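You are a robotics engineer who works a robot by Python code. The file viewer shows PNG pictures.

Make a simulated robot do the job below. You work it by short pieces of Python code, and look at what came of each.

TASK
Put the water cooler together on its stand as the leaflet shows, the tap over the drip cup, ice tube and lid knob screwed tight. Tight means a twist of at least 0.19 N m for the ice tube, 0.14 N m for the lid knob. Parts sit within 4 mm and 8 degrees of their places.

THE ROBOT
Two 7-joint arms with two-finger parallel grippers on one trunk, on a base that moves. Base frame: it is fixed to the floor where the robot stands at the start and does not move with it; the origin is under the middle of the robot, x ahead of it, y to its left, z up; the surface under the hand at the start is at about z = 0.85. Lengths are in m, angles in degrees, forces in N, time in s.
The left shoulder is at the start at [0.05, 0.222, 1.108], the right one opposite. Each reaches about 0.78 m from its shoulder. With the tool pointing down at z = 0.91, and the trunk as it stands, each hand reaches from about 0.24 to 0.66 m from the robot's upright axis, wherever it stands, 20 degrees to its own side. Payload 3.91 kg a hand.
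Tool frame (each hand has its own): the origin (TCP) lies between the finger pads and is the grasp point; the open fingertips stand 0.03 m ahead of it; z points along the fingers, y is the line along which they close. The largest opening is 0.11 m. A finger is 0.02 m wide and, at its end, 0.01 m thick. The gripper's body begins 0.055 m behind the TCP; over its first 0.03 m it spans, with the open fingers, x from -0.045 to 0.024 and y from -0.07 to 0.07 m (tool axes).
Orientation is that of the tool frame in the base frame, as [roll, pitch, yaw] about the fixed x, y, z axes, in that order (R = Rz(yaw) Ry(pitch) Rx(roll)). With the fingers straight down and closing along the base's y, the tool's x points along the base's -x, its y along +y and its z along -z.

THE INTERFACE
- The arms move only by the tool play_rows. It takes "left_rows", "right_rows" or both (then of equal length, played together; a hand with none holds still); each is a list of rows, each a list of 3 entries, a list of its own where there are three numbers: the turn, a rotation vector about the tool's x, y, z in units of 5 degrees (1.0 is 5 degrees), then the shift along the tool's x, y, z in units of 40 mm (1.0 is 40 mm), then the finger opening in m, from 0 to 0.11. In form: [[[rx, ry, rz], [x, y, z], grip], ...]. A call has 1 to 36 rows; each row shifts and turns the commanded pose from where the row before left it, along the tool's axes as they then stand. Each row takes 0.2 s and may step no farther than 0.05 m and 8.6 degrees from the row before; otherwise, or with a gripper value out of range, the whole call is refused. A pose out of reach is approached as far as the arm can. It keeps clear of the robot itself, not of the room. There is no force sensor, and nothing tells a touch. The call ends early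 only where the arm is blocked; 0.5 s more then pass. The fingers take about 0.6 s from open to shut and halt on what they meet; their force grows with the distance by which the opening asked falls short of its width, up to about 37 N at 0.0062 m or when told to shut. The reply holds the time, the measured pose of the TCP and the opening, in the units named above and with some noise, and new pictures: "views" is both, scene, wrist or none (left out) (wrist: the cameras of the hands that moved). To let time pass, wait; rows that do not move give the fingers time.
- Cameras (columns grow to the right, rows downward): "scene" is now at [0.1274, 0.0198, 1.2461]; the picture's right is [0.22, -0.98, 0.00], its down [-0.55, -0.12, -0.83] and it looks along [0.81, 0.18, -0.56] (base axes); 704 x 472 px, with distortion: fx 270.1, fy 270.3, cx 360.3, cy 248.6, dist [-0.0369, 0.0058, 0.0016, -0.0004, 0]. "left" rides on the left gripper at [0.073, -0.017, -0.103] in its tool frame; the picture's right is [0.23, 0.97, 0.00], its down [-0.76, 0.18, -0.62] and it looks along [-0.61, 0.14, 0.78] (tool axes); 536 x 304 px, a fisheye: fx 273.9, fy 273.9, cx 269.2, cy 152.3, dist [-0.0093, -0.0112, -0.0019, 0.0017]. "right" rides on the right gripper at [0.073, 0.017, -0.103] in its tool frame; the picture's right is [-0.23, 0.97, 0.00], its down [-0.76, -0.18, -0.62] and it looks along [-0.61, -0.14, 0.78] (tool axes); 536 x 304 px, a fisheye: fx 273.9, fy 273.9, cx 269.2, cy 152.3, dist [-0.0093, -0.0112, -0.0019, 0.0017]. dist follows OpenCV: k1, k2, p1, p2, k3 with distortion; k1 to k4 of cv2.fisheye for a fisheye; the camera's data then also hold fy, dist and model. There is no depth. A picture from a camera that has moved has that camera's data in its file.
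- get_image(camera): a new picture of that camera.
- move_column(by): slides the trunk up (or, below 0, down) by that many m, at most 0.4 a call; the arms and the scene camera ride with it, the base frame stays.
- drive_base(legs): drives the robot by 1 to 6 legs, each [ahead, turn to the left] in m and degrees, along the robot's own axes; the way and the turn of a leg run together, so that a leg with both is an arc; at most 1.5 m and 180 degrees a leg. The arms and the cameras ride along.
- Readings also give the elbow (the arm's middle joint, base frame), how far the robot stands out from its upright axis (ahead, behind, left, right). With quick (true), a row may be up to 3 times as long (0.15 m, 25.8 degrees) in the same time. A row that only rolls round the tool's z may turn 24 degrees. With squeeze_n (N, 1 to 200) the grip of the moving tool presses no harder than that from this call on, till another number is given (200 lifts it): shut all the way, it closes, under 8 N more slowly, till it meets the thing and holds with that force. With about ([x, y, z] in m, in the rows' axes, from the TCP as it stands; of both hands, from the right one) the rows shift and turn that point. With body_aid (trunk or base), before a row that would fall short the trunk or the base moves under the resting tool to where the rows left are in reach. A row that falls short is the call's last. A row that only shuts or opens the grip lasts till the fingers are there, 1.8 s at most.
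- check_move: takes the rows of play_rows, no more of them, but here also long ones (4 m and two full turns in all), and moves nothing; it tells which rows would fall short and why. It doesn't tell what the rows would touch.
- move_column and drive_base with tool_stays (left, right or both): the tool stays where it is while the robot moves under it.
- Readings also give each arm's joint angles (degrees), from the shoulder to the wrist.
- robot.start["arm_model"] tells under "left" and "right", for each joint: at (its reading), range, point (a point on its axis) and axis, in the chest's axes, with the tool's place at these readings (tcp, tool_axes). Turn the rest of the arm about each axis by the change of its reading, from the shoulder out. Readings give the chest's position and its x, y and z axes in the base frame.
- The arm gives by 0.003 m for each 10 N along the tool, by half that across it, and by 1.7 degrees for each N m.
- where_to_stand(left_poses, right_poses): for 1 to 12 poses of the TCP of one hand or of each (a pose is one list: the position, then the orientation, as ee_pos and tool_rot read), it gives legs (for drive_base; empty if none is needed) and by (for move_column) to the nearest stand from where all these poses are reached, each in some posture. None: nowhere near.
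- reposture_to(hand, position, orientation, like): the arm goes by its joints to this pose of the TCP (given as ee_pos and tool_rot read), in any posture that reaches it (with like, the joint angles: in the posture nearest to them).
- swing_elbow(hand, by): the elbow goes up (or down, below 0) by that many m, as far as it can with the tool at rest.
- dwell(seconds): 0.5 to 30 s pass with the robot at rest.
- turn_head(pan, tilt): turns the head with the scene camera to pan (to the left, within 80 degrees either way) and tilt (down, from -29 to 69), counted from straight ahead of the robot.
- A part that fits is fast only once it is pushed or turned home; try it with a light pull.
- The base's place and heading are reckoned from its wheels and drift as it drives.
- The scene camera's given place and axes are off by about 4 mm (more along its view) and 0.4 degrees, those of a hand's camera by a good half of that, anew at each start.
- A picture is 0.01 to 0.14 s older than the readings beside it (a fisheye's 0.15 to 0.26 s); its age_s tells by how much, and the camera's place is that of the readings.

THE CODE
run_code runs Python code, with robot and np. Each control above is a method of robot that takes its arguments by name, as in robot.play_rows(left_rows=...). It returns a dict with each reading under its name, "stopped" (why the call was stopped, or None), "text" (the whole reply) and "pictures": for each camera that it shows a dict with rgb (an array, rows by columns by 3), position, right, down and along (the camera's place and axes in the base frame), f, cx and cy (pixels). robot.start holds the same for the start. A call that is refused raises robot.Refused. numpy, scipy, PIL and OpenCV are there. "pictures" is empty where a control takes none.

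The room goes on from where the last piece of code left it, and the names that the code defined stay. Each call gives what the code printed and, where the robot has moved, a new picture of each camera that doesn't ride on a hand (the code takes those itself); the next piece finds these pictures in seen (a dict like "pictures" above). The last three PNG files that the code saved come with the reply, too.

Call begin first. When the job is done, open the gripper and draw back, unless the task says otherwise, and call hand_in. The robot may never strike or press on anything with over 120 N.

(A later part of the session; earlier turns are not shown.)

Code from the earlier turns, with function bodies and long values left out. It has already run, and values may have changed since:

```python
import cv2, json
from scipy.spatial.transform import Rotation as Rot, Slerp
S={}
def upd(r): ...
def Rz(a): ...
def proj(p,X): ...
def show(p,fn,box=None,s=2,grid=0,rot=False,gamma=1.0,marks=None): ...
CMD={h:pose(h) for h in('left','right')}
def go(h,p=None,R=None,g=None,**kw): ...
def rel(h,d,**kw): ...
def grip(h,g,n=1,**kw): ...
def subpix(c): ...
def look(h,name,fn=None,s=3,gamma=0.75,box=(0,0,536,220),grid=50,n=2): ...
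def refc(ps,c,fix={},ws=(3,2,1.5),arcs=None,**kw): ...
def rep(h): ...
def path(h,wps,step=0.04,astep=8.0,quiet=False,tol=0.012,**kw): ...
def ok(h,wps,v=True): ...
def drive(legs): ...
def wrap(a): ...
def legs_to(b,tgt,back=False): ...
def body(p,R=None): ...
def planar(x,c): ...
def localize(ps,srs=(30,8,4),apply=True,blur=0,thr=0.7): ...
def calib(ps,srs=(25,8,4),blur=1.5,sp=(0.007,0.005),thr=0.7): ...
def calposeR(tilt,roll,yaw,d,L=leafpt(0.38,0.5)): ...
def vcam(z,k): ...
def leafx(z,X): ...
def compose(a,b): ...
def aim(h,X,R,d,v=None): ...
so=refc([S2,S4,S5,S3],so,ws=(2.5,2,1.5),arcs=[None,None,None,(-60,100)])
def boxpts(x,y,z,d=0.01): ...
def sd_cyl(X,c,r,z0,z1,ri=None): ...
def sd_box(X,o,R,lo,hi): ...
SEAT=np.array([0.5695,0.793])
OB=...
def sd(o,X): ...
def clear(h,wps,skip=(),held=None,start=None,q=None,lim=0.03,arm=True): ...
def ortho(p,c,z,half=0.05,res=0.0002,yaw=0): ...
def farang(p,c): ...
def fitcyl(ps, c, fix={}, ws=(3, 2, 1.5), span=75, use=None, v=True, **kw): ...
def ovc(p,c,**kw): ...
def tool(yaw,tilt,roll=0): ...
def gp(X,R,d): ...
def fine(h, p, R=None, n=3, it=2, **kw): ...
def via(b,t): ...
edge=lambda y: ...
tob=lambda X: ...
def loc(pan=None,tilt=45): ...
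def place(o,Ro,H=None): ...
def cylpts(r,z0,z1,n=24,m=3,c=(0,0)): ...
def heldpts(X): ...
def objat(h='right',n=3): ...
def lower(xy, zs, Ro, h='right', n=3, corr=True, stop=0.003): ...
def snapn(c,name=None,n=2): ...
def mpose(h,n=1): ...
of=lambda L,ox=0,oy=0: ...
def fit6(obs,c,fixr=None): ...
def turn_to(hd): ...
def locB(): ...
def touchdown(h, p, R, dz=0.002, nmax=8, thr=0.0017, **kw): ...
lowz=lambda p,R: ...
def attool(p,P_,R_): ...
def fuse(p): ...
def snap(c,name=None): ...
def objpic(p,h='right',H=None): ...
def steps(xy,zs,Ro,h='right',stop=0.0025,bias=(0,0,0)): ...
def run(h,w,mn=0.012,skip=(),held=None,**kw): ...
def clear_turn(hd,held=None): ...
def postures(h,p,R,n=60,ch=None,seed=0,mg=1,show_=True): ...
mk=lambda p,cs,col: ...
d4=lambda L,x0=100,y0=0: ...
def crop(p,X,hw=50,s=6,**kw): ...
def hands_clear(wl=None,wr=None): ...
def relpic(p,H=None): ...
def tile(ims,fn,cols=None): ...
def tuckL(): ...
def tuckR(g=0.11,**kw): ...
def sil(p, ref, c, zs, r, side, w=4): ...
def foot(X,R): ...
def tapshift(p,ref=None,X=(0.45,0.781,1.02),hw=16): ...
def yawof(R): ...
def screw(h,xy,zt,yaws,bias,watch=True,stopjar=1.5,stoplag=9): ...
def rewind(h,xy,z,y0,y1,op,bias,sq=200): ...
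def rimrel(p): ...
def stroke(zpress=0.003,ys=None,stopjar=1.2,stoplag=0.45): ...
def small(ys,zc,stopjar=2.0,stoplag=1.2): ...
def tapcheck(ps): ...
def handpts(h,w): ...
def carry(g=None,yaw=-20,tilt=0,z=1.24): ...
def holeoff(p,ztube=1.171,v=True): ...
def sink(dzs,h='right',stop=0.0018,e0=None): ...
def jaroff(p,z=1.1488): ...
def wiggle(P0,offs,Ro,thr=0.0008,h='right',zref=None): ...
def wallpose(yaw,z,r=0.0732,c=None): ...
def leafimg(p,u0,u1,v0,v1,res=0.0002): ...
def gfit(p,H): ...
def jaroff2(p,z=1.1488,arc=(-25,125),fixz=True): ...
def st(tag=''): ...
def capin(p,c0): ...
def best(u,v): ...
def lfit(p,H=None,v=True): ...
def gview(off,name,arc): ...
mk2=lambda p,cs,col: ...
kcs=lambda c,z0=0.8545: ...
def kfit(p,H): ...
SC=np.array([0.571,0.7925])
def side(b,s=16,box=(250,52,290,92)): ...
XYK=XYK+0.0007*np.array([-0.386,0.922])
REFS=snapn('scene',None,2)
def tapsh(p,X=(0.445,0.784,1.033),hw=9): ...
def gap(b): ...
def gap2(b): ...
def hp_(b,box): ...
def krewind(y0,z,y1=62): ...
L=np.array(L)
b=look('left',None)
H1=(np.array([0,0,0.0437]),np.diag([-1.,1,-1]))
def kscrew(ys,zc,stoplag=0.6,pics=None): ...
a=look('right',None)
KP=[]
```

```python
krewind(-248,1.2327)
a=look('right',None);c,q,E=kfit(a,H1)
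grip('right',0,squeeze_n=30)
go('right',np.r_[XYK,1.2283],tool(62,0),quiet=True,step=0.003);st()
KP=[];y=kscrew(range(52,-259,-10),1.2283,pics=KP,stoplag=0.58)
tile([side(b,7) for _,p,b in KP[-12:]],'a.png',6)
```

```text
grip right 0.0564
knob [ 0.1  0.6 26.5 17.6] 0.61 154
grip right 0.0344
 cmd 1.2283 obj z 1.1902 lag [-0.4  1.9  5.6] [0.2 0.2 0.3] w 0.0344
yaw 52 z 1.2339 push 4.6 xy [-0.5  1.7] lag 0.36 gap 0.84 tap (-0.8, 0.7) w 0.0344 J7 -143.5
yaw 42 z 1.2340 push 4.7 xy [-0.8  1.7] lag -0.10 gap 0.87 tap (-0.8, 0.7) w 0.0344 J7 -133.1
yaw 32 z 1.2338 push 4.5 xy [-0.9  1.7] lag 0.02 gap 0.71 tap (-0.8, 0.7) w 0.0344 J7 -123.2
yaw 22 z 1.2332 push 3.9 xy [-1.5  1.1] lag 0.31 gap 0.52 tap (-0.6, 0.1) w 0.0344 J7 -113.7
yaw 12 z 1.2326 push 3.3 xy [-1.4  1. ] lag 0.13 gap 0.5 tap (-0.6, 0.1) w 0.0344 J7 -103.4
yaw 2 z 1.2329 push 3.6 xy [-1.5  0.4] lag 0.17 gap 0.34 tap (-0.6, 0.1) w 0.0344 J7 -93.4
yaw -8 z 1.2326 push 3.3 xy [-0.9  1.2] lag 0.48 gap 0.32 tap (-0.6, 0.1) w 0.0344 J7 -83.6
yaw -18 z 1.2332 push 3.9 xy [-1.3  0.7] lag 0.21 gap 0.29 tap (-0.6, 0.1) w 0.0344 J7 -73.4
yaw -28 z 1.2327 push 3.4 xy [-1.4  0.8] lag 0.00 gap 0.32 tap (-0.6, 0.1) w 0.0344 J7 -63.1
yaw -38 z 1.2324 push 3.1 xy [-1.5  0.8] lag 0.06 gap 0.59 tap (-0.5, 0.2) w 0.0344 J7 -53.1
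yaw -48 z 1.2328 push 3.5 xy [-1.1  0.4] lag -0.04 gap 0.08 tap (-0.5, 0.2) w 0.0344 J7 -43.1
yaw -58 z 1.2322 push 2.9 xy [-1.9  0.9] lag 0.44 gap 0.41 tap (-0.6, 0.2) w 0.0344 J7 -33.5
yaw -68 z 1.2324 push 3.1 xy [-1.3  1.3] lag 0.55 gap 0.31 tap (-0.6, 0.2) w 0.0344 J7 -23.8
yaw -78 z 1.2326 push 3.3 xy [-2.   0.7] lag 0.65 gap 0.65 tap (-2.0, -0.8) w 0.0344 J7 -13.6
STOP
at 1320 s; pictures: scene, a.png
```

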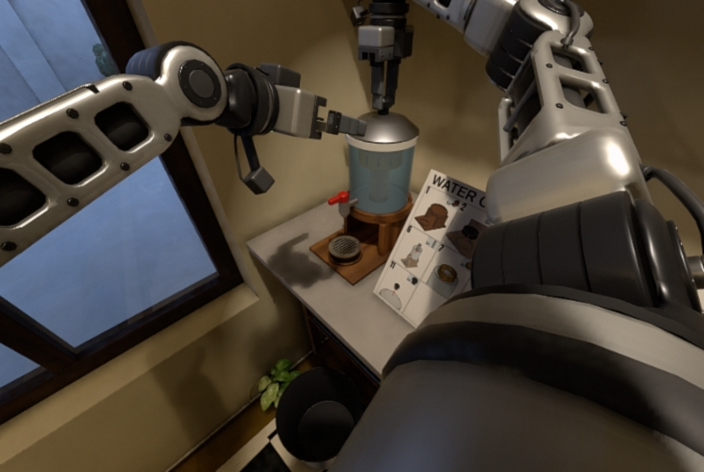

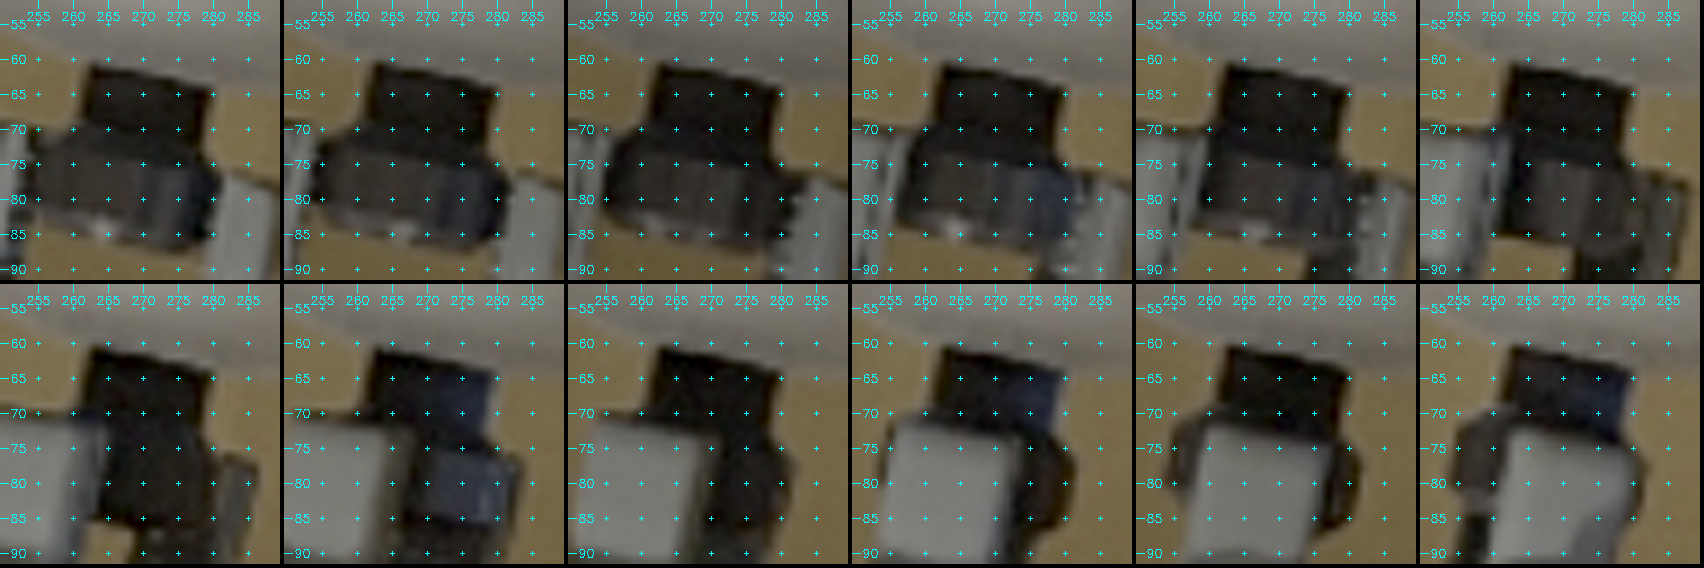

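```python
s=snapn('scene',None,2);print(tapsh(s))
X=np.array([0.445,0.784,1.033]);Xc=X-np.r_[SEAT,0];print('px per +1 deg ccw',proj(REFS,Rz(1)@Xc+np.r_[SEAT,0])-proj(REFS,X))
def shift(p,X,hw=12):
    u,v=proj(REFS,X).astype(int);f=lambda q:q['rgb'].astype(np.float32).mean(2)
    i,j,s=subpix(cv2.matchTemplate(f(p)[v-hw-10:v+hw+11,u-hw-14:u+hw+15],f(REFS)[v-hw:v+hw+1,u-hw:u+hw+1],cv2.TM_CCOEFF_NORMED));return round(float(i-14),1),round(float(j-10),1)
print('cup shift',shift(s,[0.4495,0.783,0.89]))
go('right',np.r_[XYK,1.2265],tool(-78,0),quiet=True);st()
for y in(-79.5,-81):
    kscrew([y],1.2265,stoplag=5);s=snap('scene');print('   cup',shift(s,[0.4495,0.783,0.89]))
tile([crop(q,X,40,8) for q in(REFS,s)],'a.png',2)
```

```text
(-2.0, -0.8)
px per +1 deg ccw [0.6411 0.378 ]
cup shift (0.0, 0.1)
 cmd 1.2265 obj z 1.1888 lag [-2.   0.8  6. ] [ 0.4 -0.3  0.6] w 0.0344
yaw -79.5 z 1.2326 push 5.1 xy [-1.9  1.1] lag 0.99 gap 0.63 tap (-2.0, -0.8) w 0.0345 J7 -12.7
   cup (-0.0, 0.1)
yaw -81 z 1.2324 push 4.9 xy [-2.4  1.8] lag 1.08 gap 0.38 tap (-2.1, -0.8) w 0.0345 J7 -10.9
   cup (-0.0, 0.1)
at 1324 s; pictures: scene, a.png
```

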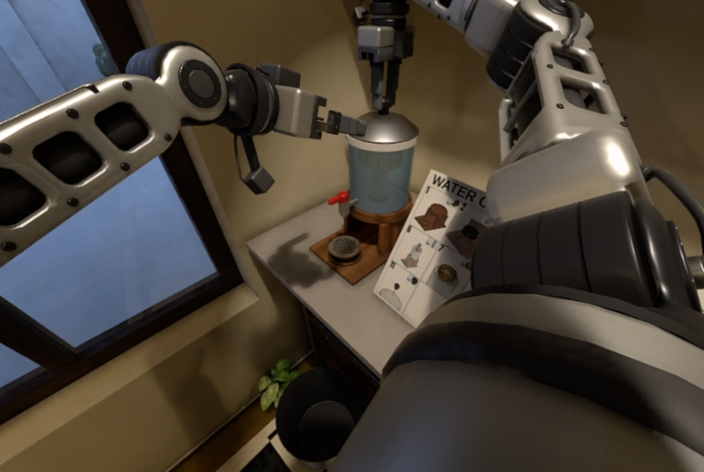

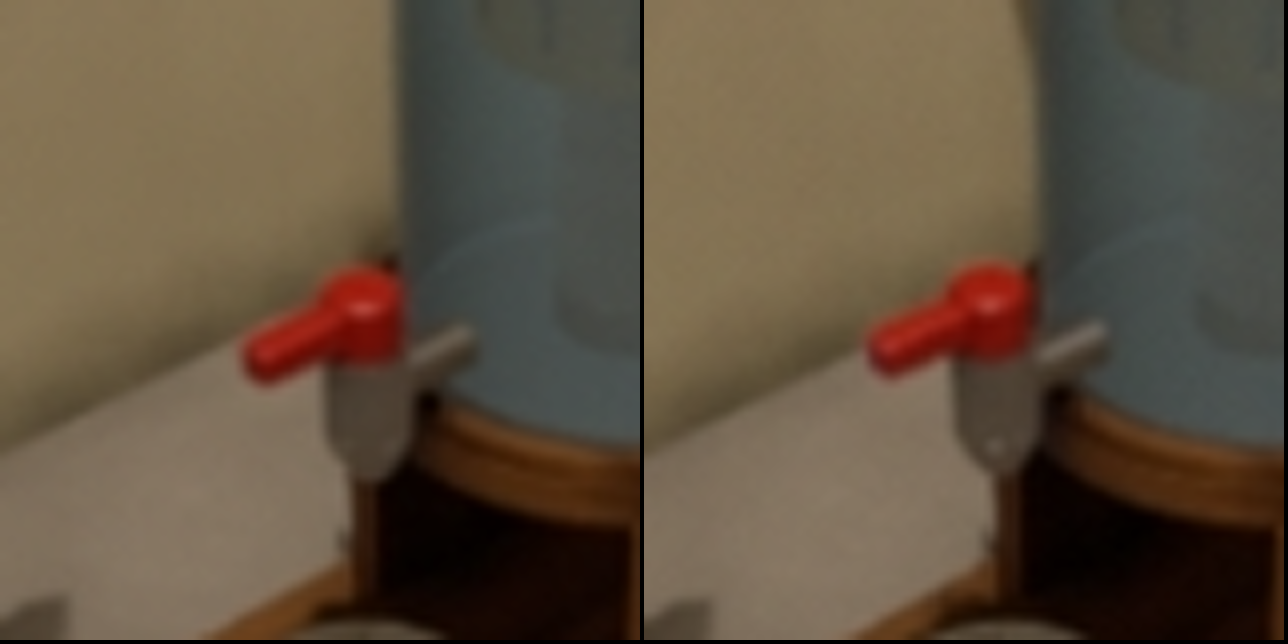

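```python
go('right',np.r_[XYK,1.2265],tool(-80.1,0),quiet=True);go('right',np.r_[XYK,1.2313],quiet=True);st()
grip('right',0.06,squeeze_n=200)
b=look('left','KN11');tile([crop(b,np.r_[SC,1.18],70,8,gamma=0.7)],'b.png',1)
OB['knob']=('c',SC,0.018,1.188,1.219);del OB['stud']
rel('right',[0,0,0.04],step=0.02)
tuckL()
run('right',[([0.53,0.78,1.272],tool(-30,0)),([0.46,0.77,1.26],tool(4,0),0.08),([0.44,0.77,1.2],tool(4,0))]);t1=look('right','t1')
run('right',[([0.40,0.775,1.15],tool(4,8))]);t2=look('right','t2')
tapcheck([t1,t2])
tile([crop(t1,[0.46,0.785,0.97],70,5),crop(t2,[0.46,0.785,0.97],70,5)],'a.png',2)
```

```text
cmd 1.2313 obj z 1.1882 lag [-1.4  1.4  0.6] [0.3 0.2 0.2] w 0.0349
grip right 0.0598
right [0.5718 0.7899 1.2728] w 0.0598 err [-0.  -0.5  1.5] [0.3 0.2 0.1] J [ 142   61 -127   46  -80  112  -16]
clear mm:  | ik 0.0 [ 119.   64.  -75.  134.  104. -102.   72.]
left [-0.1876  0.5032  1.2405] w 0.1101 err [-0.6 -1.4  0.5] [ 0.2  0.1 -0.2] J [125  64 -82 134 105 -99  71]
clear mm: knob/fing 23 | ik 0.0 [ 138.   70. -123.   85.  -76.  104.  -66.]
right [0.4383 0.7711 1.2006] w 0.0806 err [-1.7  1.1  0.6] [-0.1 -0.   0.1] J [ 137   69 -121   84  -76  105  -66]
clear mm:  | ik 0.0 [ 131.   65. -124.   92.  -81.   98.  -56.]
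right [0.399  0.7762 1.1522] w 0.0806 err [-1.   1.2  2.2] [ 0.4 -0.2  0. ] J [ 130   65 -123   92  -81   98  -56]
circle [0.4475 0.7835 0.8938 0.041 ] med px 0.09 n 47
circle [0.4551 0.7897 1.0405 0.0115] med px 0.17 n 90
circle [0.5695 0.7913 0.9871 0.0862] med px 0.17 n 79
  cup dir 3.66 tap dir 0.81
circle [0.4476 0.7847 0.8938 0.041 ] med px 0.06 n 90
circle [0.4559 0.7904 1.0405 0.0115] med px 0.03 n 90
circle [0.5699 0.7928 0.9871 0.0862] med px 0.22 n 53
  cup dir 3.79 tap dir 1.24
at 1336 s; pictures: scene, b.png, a.png
```

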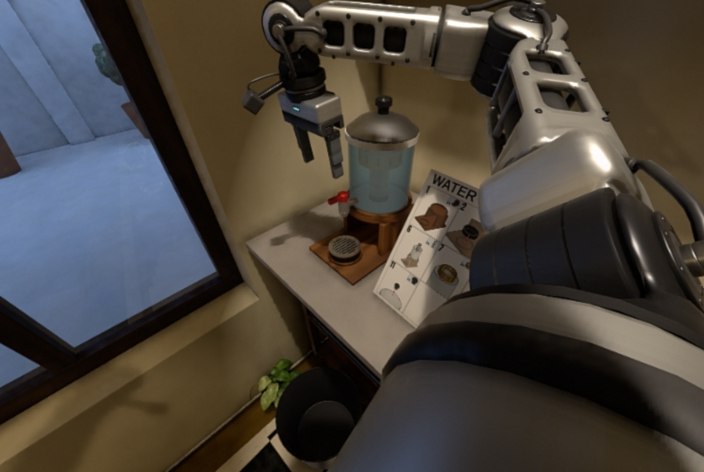

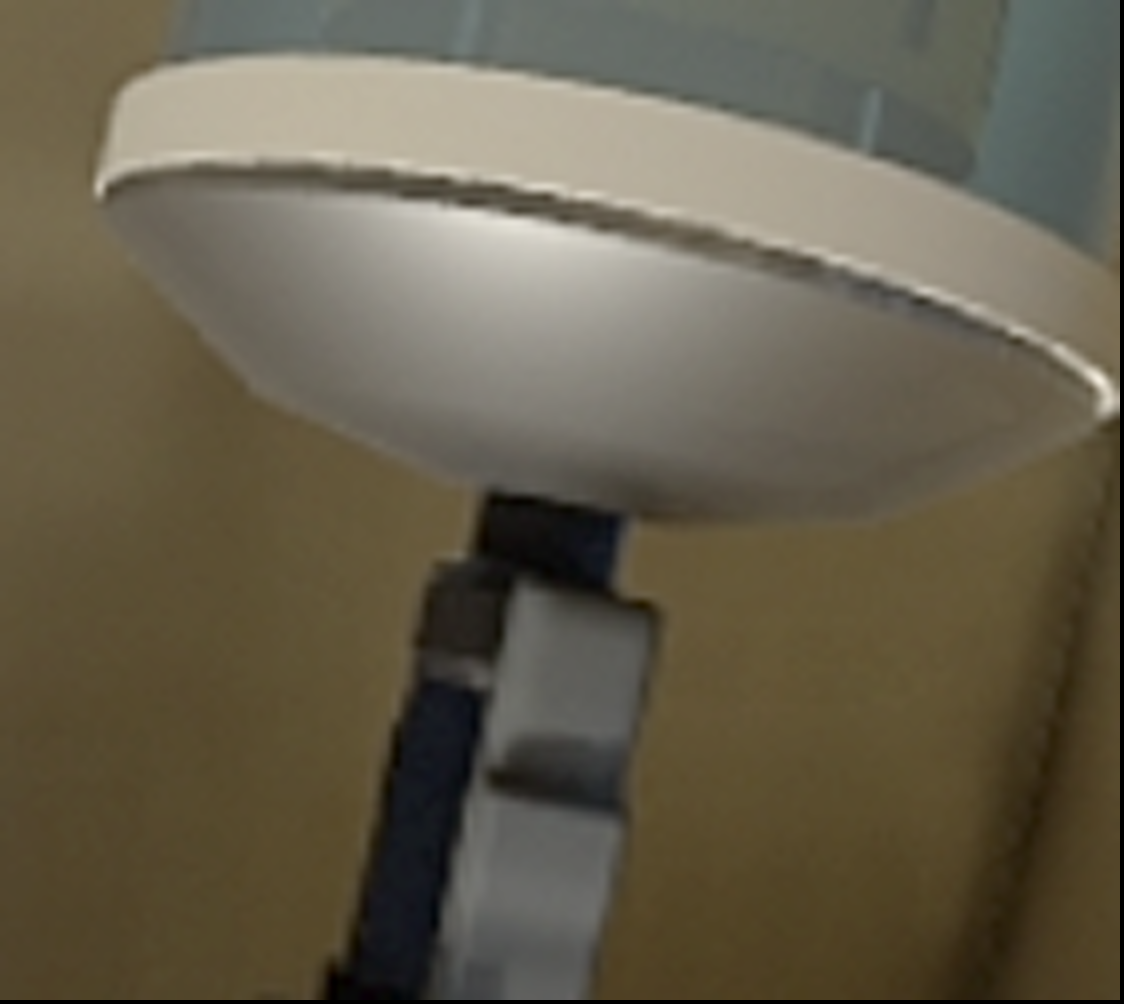

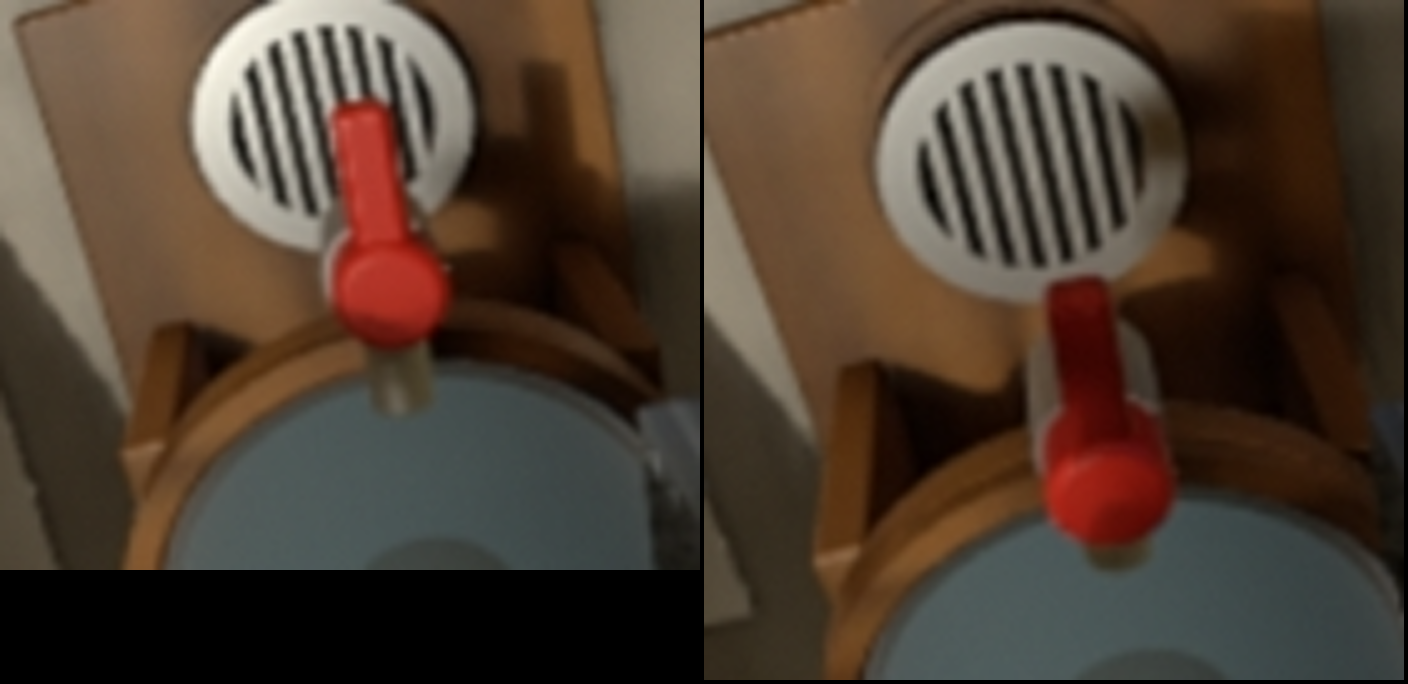

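```python
TP=np.array([0.4555,0.790]);OB['tap']=('c',TP,0.013,0.975,1.042)
OB['lever']=('b',np.r_[TP,1.027],Rz(1),(-0.042,-0.006,0),(0,0.006,0.014))
Rt=tool(1,50);G=np.r_[TP,1.006]
w=[([0.38,0.78,1.12],tool(2,30),0.05),(gp(G,Rt,0.085),Rt)]
run('right',w);a=look('right','TP1')
wg=[(gp(G,Rt,0.024),Rt)];clear('right',wg);print(ok('right',wg))
tile([crop(a,G,55,9,gamma=0.7,marks=mk2(a,[[*TP,z,0.0125] for z in(0.995,1.005,1.015,1.025)],(0,255,0))),crop(seen['scene'] if False else snap('scene'),G,55,9,gamma=0.7)],'a.png',2)
```

```text
clear mm: lever/fing 19 | ik 0.0 [ 114.   42. -136.   91. -100.  103.  -34.]
right [0.3896 0.7898 1.062 ] w 0.0503 err [-0.8  0.9  1.4] [ 0.3 -0.3  0.2] J [ 115   41 -138   91  -99  102  -34]
clear mm: tap/fing 12, lever/fing 19, lever/body 24, seat/fing 29 | ik 0.0 [ 112.   46. -141.   90. -104.   96.  -35.]
True
scaled 0.9557344064386318
at 1338 s; pictures: scene, a.png
```

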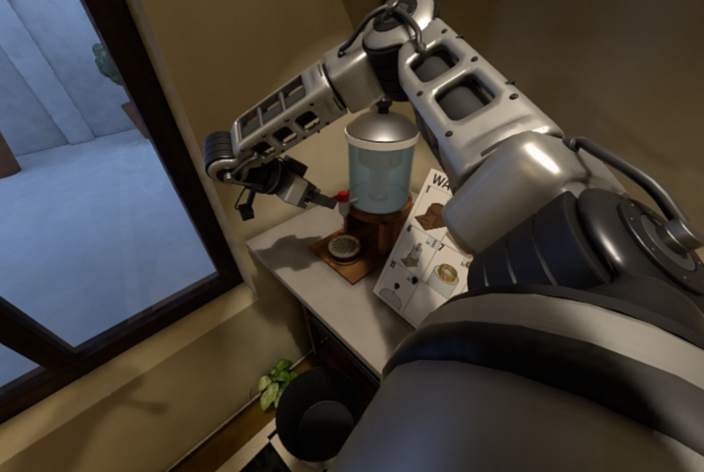

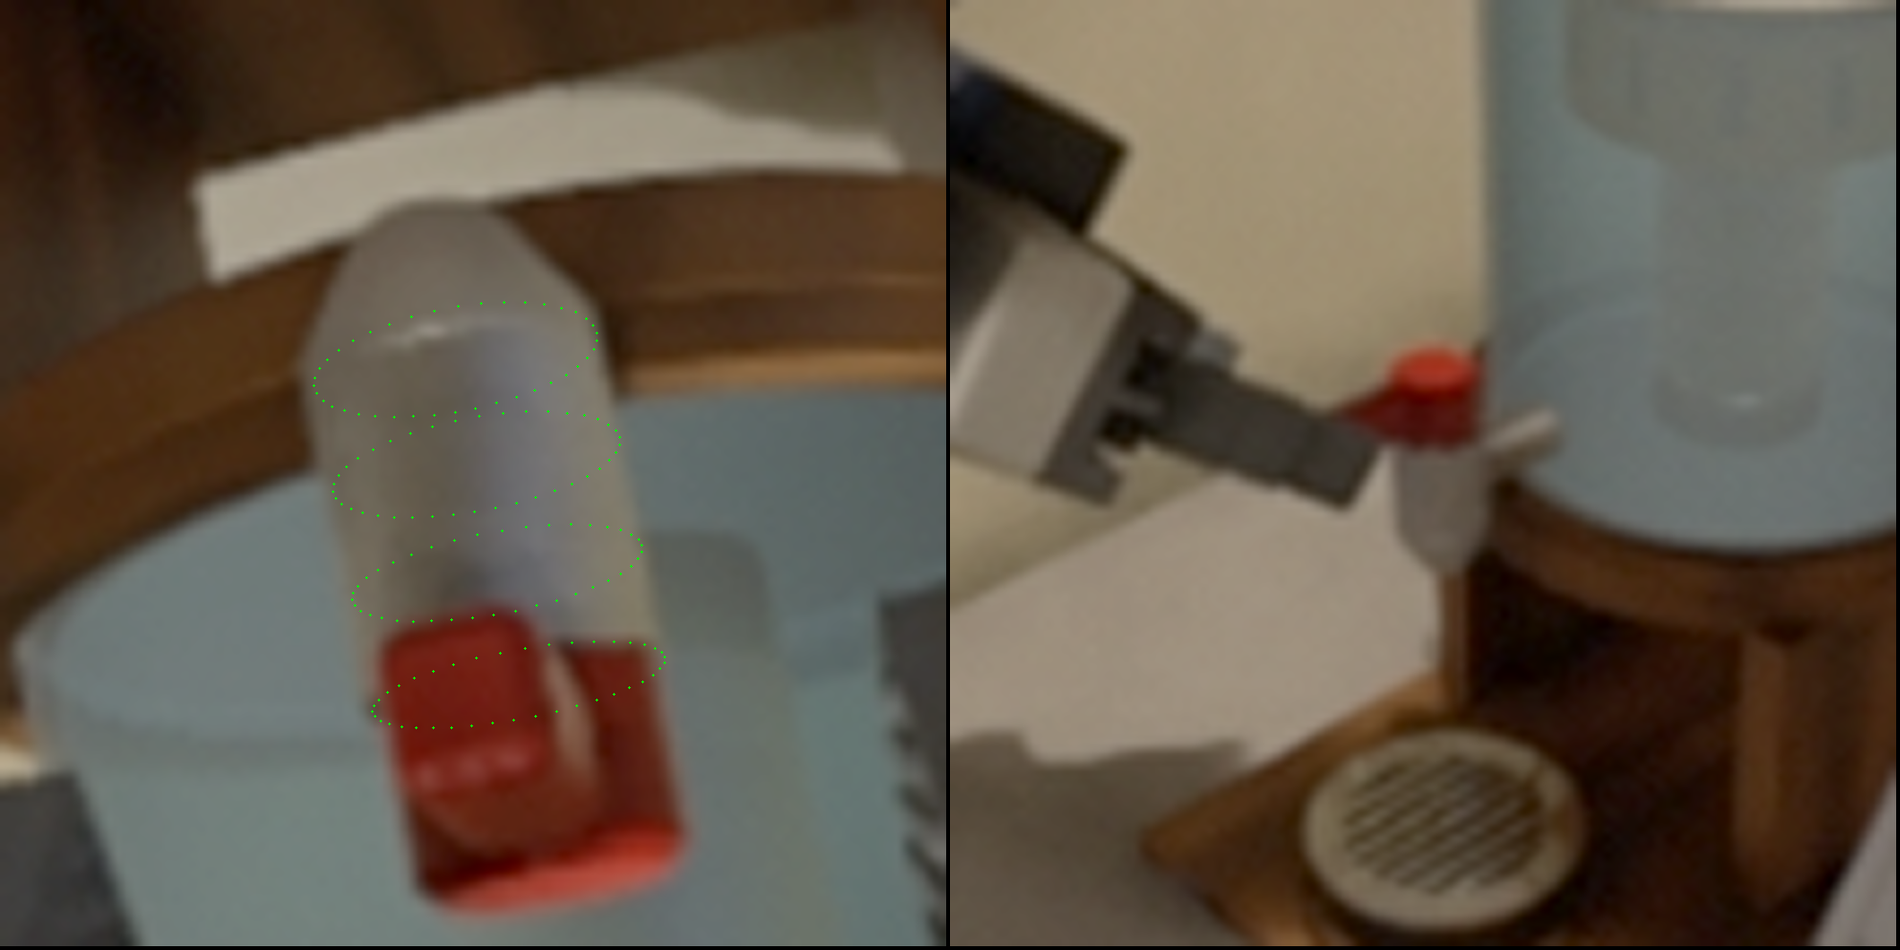

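```python
print(S['right_elbow'])
G=np.r_[TP,1.0055]
bz=np.array([-0.0005,0.0007,0.001])
run('right',[(gp(G,Rt,0.024)-bz,Rt)],mn=0.008,step=0.012)
m0=mpose('right');grip('right',0,squeeze_n=28);m1=mpose('right');print(np.round((m1[0]-m0[0])*1000,1))
a0=look('right','TP2')
TG=np.array([0.4568,0.7846])
for f in(0.35,0.7,1.03):
    R=tool(1+2.75*f,50);go('right',gp(np.r_[TP+(TG-TP)*f,1.0055],R,0.024)-bz,R,quiet=True);m=mpose('right')
    print(f,np.round((m[0]-CMD['right'][0])*1000,1),np.round(Rot.from_matrix(m[1]@R.T).as_rotvec(degrees=True),1),S['right_gripper_width'])
a1=look('right','TP3')
grip('right',0.05,squeeze_n=200)
run('right',[(gp(np.r_[TG,1.0055],R,0.09),R)],mn=0.005,step=0.015,skip=('tap','lever'))
OB['tap']=('c',TG,0.0135,0.975,1.042);OB['lever']=('b',np.r_[TG,1.027],Rz(3.8),(-0.042,-0.006,0),(0,0.006,0.014))
run('right',[([0.38,0.78,1.12],tool(3,30),0.08),([0.40,0.775,1.15],tool(4,8))]);t2=look('right','t2')
run('right',[([0.44,0.77,1.2],tool(4,0))]);t1=look('right','t1')
tapcheck([t1,t2])
tile([crop(t1,[0.46,0.785,0.97],70,5),crop(t2,[0.46,0.785,0.97],70,5)],'a.png',2)
tile([crop(q,G,70,6,gamma=0.7) for q in(a0,a1)],'b.png',2)
```

```text
[0.4057, 0.6323, 1.3163]
clear mm: tap/fing 11, lever/fing 18, lever/body 23, seat/fing 28, jar/fing 30 | ik 0.0 [ 112.   46. -141.   91. -104.   96.  -35.]
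right [0.4359 0.7903 1.0208] w 0.0503 err [-1.7  1.3  0.9] [ 0.2 -0.1  0.2] J [ 108   49 -135   90 -108   99  -36]
grip right 0.0256
[ 0.1 -0.1  0. ]
0.35 [-2.6  1.5  0.9] [ 0.3 -0.2  0.1] 0.0256
0.7 [-1.8  2.2  0.6] [ 0.2 -0.1  0.1] 0.0256
1.03 [-1.6  2.   1.6] [ 0.2 -0.1 -0.2] 0.0256
grip right 0.0497
clear mm:  | ik 0.0 [ 112.   46. -130.   96. -105.  107.  -35.]
right [0.3873 0.7814 1.0642] w 0.0497 err [-0.7  1.4  0.8] [ 0.1 -0.1  0.1] J [ 111   46 -130   95 -105  107  -35]
clear mm:  | ik 0.0 [ 124.   67. -114.   92.  -84.  101.  -56.]
right [0.3998 0.7764 1.1501] w 0.0803 err [-0.2  1.4  0.1] [0.4 0.1 0.4] J [ 123   67 -113   92  -84  101  -56]
clear mm:  | ik 0.0 [ 128.   71. -110.   85.  -80.  108.  -65.]
right [0.4391 0.7718 1.2015] w 0.0803 err [-0.9  1.8  1.5] [0.4 0.2 0.4] J [ 128   71 -109   84  -80  108  -66]
circle [0.4477 0.784  0.8938 0.041 ] med px 0.08 n 48
circle [0.4575 0.7865 1.0405 0.0115] med px 0.23 n 90
circle [0.5698 0.7923 0.9871 0.0862] med px 0.4 n 76
  cup dir 3.87 tap dir 2.95
circle [0.4479 0.7842 0.8938 0.041 ] med px 0.06 n 90
circle [0.4576 0.7864 1.0405 0.0115] med px 0.05 n 90
circle [0.5702 0.7923 0.9871 0.0862] med px 0.29 n 59
  cup dir 3.79 tap dir 3.02
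at 1352 s; pictures: scene, a.png, b.png
```

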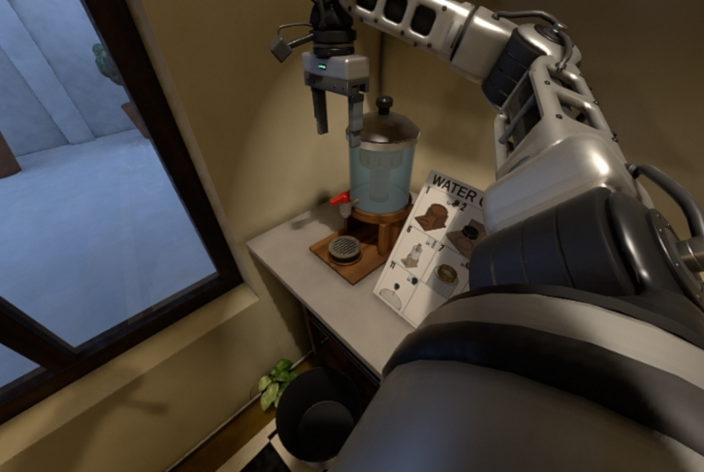

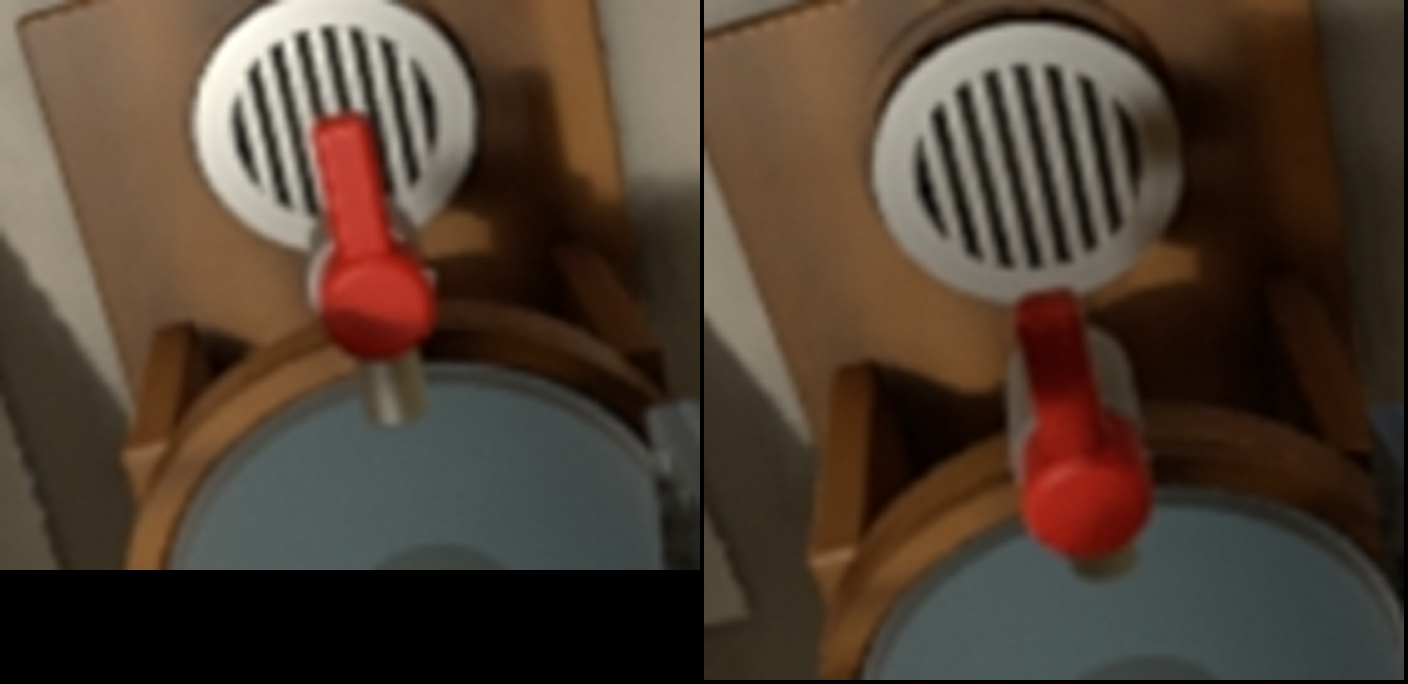

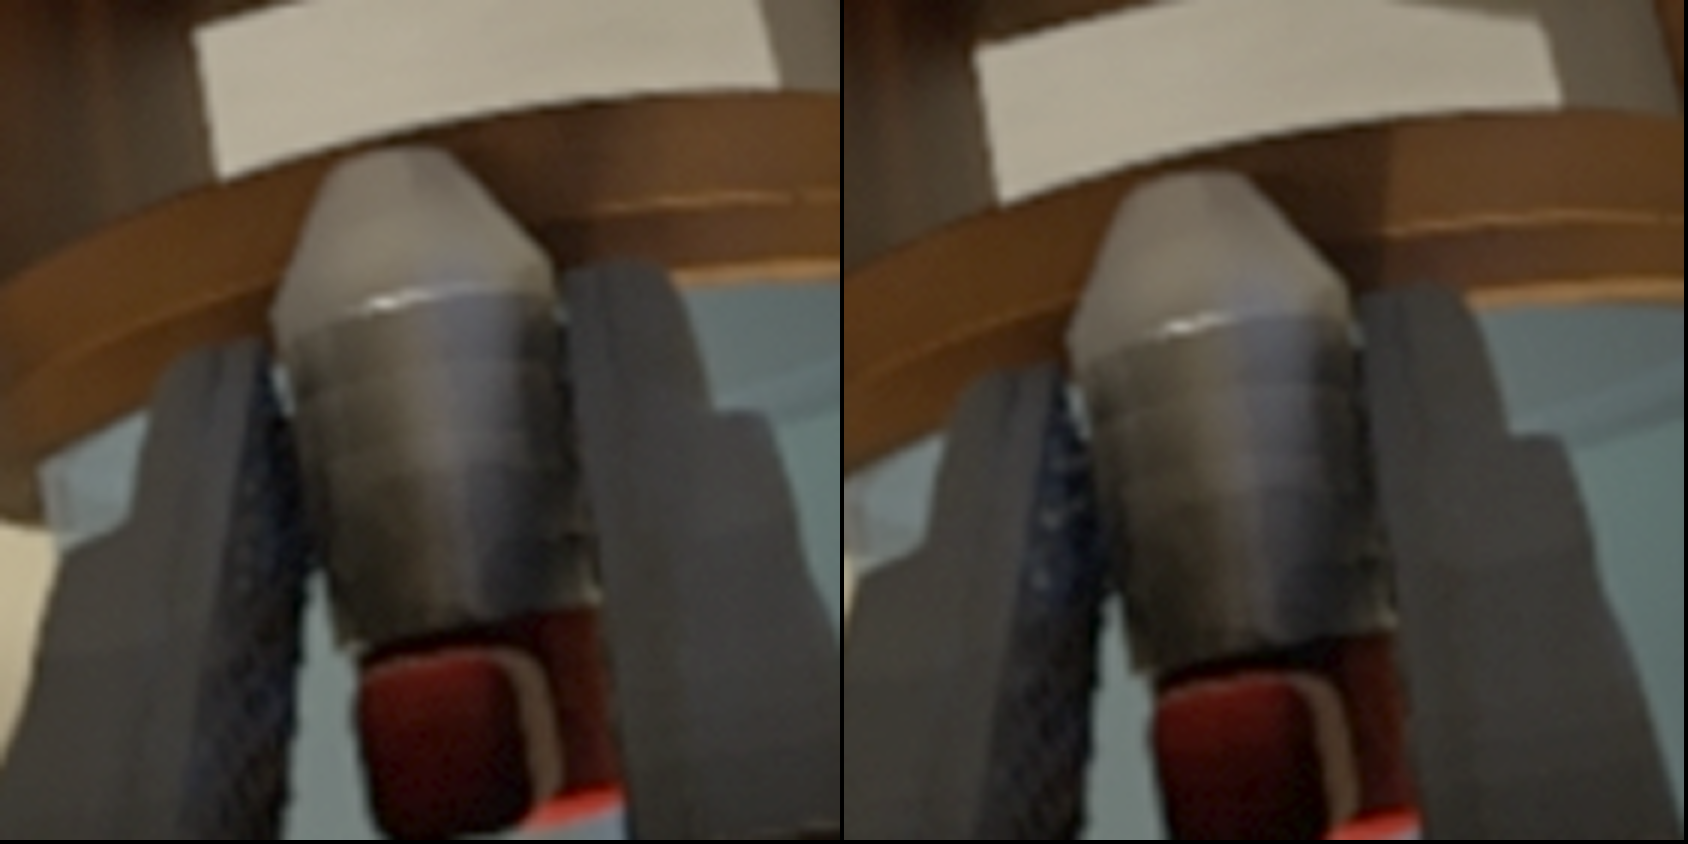

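```python
run('right',[([0.41,0.73,1.2],tool(20,30),0.11),aim('right',[0.55,0.79,1.08],tool(30,48),0.34)]);f1=look('right','FIN1')
run('right',[([0.42,0.72,1.24],tool(30,30)),aim('right',[0.569,0.791,1.16],tool(40,58),0.30)]);f2=look('right','FIN2')
gt=refc([f1,f2],[0.570,0.7925,1.142,0.0804],fix={3:0.0804},ws=(4,3,2),arcs=[(150,280),(160,290)],ch=[1,0,0],pol=-1)
s_=refc([f1],so,fix={2:so[2],3:so[3]},ws=(3,2),arcs=[(130,280)])
rot=lambda a:np.ascontiguousarray(a[::-1,::-1])
tile([rot(show(f1,None,box=(130,0,410,200),s=3.3,gamma=0.75)),rot(show(f2,None,box=(130,0,410,200),s=3.3,gamma=0.75))],'a.png',2)
tuckR()
upd(robot.turn_head(pan=-50,tilt=35));s=snapn('scene',None,3)
tile([crop(s,[0.54,0.79,1.03],110,6,gamma=0.8)],'b.png',1)
```

```text
clear mm:  | ik 0.0 [ 141.   61. -129.  127. -104.  114.  -54.]
right [0.3817 0.7065 1.1964] w 0.1099 err [-0.9  1.3  0.5] [0.1 0.2 0.4] J [ 140   61 -128  127 -105  115  -55]
clear mm:  | ik 0.0048 [ 167.   73. -146.  136. -119.  114.  -74.]
right [0.4365 0.6924 1.2339] w 0.1099 err [-1.   2.6  1.1] [0.1 0.4 0.1] J [ 166   74 -146  137 -120  115  -74]
circle [0.5743 0.7947 1.1393 0.0804] med px 0.2 n 180
circle [0.5511 0.7902 0.9871 0.0862] med px 0.11 n 9
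clear mm:  | ik 0.0 [ 153.   48. -118.  127.  -71.   85.  -92.]
right [0.2068 0.6488 1.239 ] w 0.1099 err [-2.   0.6 -1. ] [ 0.2 -0.   0.2] J [ 146   50 -111  126  -74   90  -90]
at 1361 s; pictures: scene, a.png, b.png
```

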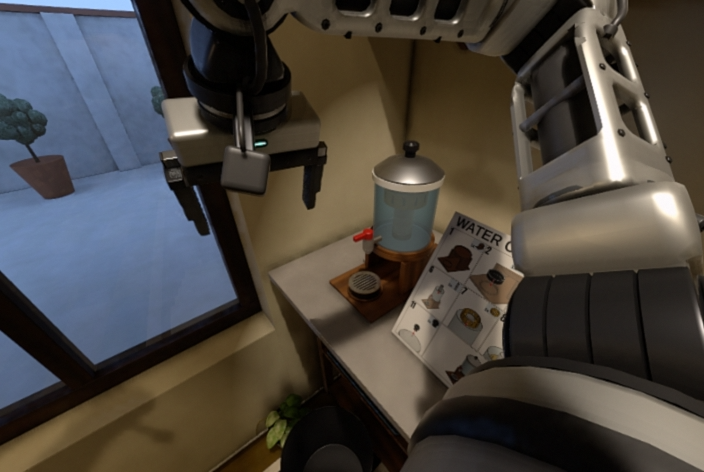

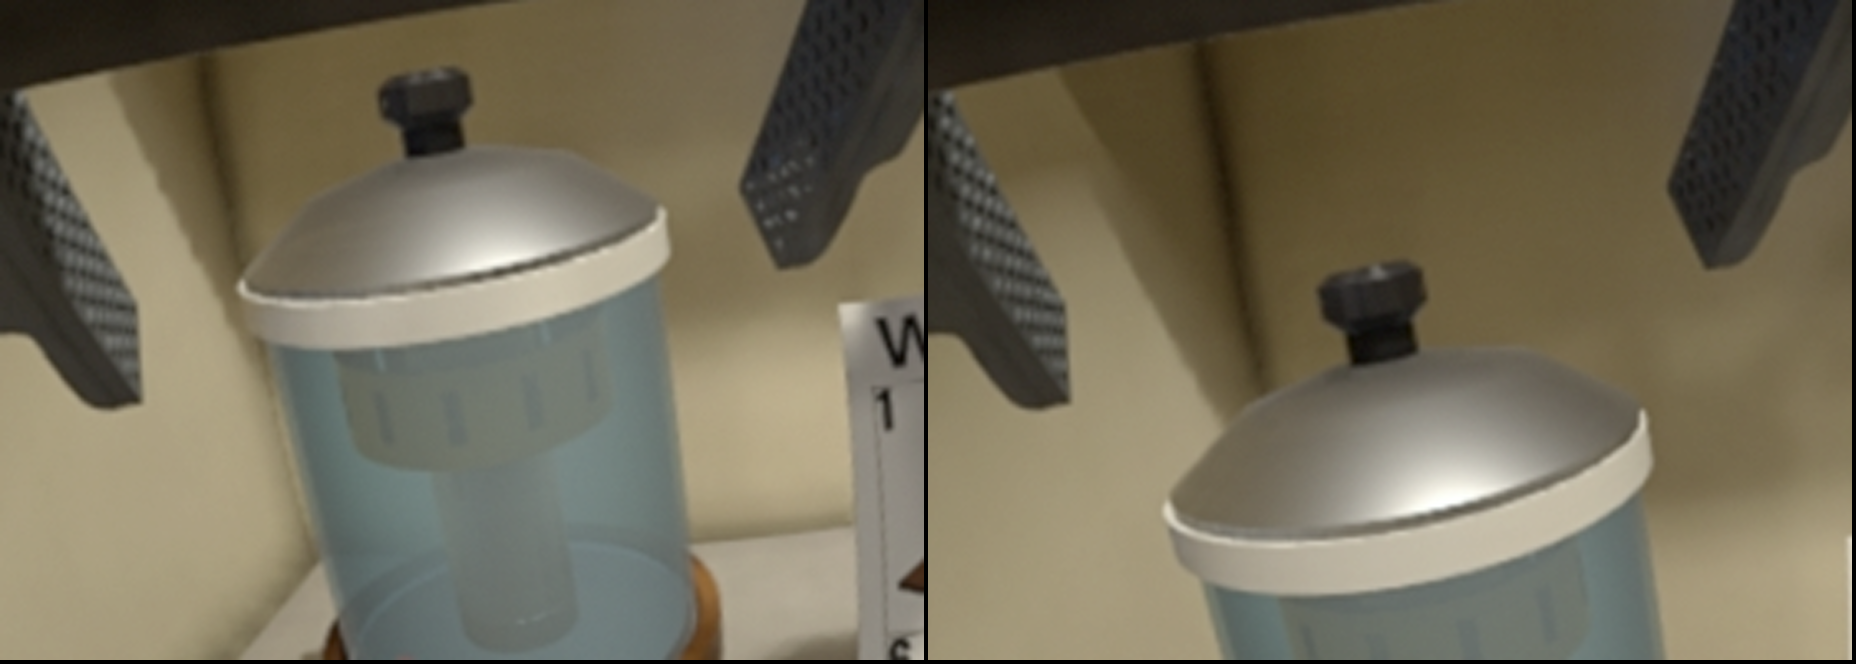

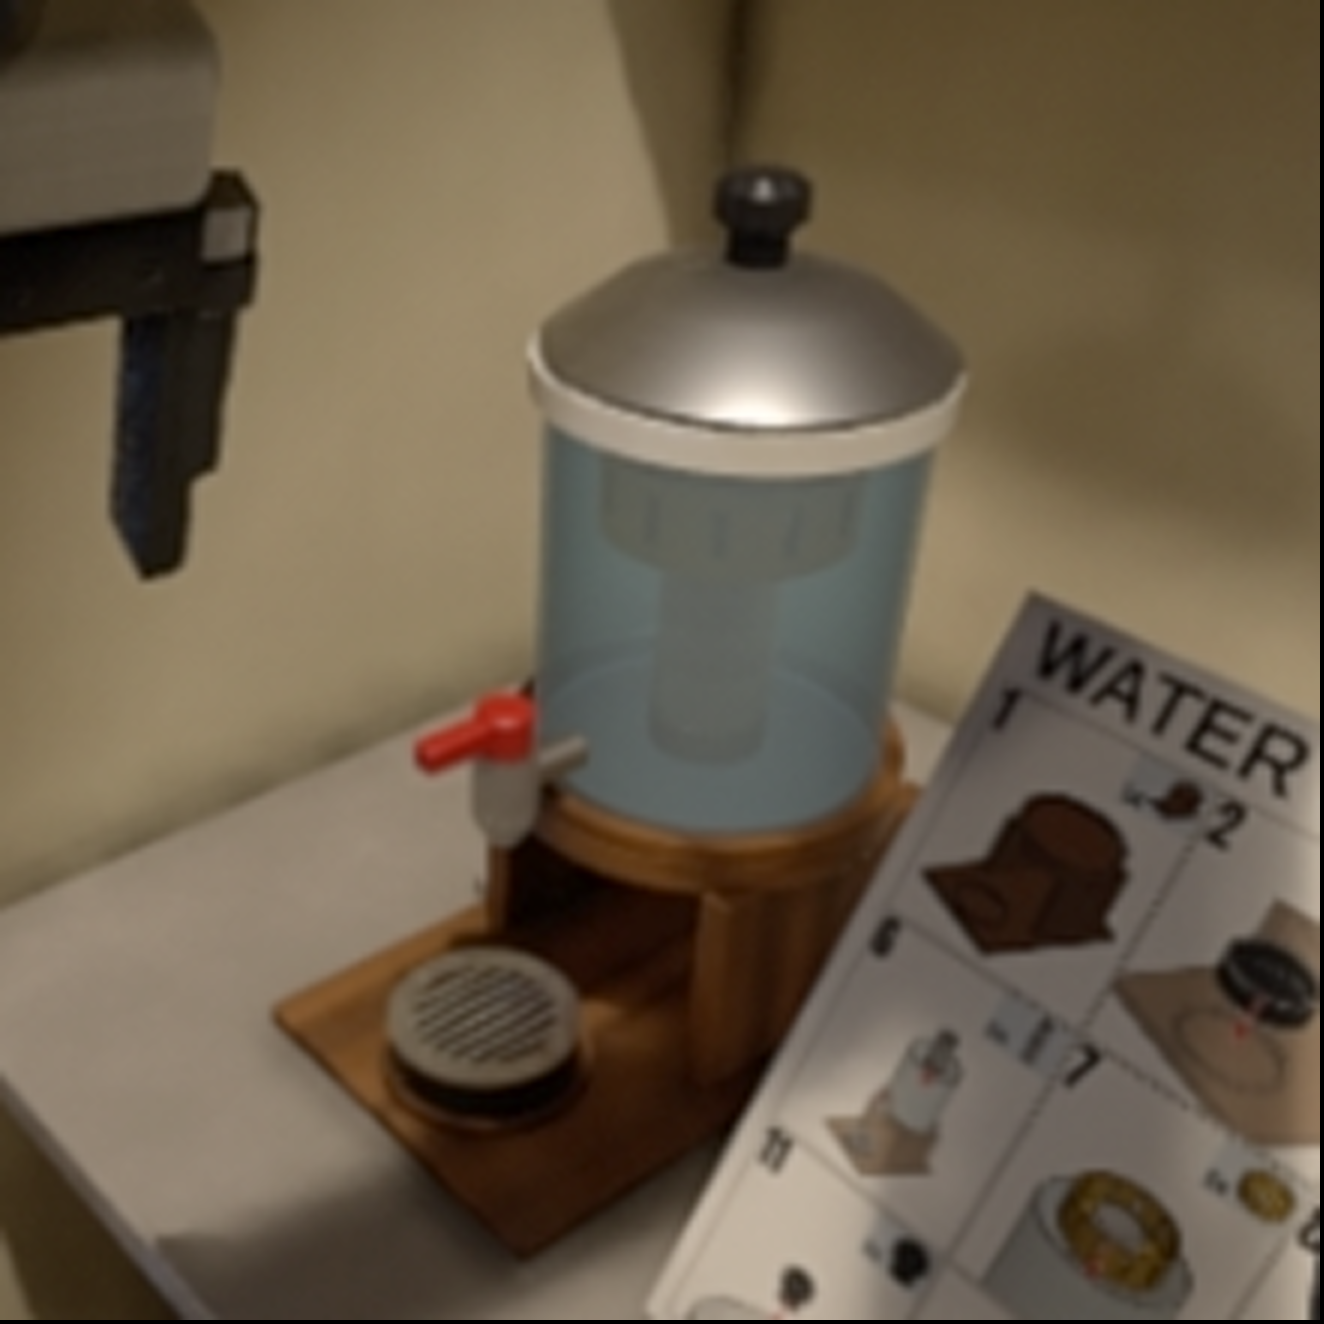

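```python
run('right',[([0.40,0.72,1.24],tool(35,12)),([0.50,0.77,1.265],tool(25,0)),([0.565,0.79,1.268],tool(25,0))]);f3=look('right','FIN3')
cl=refc([f3],[0.570,0.7925,1.1595,0.0784],fix={2:1.1595,3:0.0784},ws=(3,2,1.2),arcs=[(-100,150)])
ck=refc([f3],[0.570,0.7925,1.2145,0.0175],fix={2:1.2145,3:0.0175},ws=(4,3,2),arcs=[(-50,100)],pol=1)
print('seat 0.5700 0.7923')
show(f3,'a.png',s=4,gamma=0.75,box=(130,0,410,180),marks=mk(f3,[cl,ck],(255,0,0)))
run('right',[([0.50,0.77,1.265],tool(25,0))]);tuckR()
upd(robot.turn_head(pan=-45,tilt=48));upd(robot.dwell(seconds=2));print(S['left_gripper_width'],S['right_gripper_width'])
```

```text
clear mm:  | ik 0.0 [ 141.   62. -126.   48.  -81.  112. -118.]
right [0.5632 0.7905 1.2693] w 0.1099 err [-1.8  0.5  1.3] [0.  0.1 0.1] J [ 142   62 -127   48  -80  112 -118]
circle [0.5726 0.7926 1.1595 0.0784] med px 0.27 n 82
circle [0.5737 0.7928 1.2145 0.0175] med px 0.4 n 90
seat 0.5700 0.7923
clear mm:  | ik 0.0 [ 146.   66. -126.   69.  -77.  113. -101.]
right [0.4999 0.7709 1.2651] w 0.1099 err [-0.1  0.9  0.1] [ 0.4 -0.1 -0. ] J [ 145   66 -124   69  -78  113 -100]
clear mm:  | ik 0.0 [ 145.   50. -110.  126.  -74.   91.  -90.]
right [0.2069 0.6498 1.2403] w 0.1099 err [-1.8  1.6  0.3] [ 0.2 -0.  -0.1] J [ 146   50 -111  126  -74   90  -90]
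0.1101 0.1099
at 1371 s; pictures: scene, a.png
```

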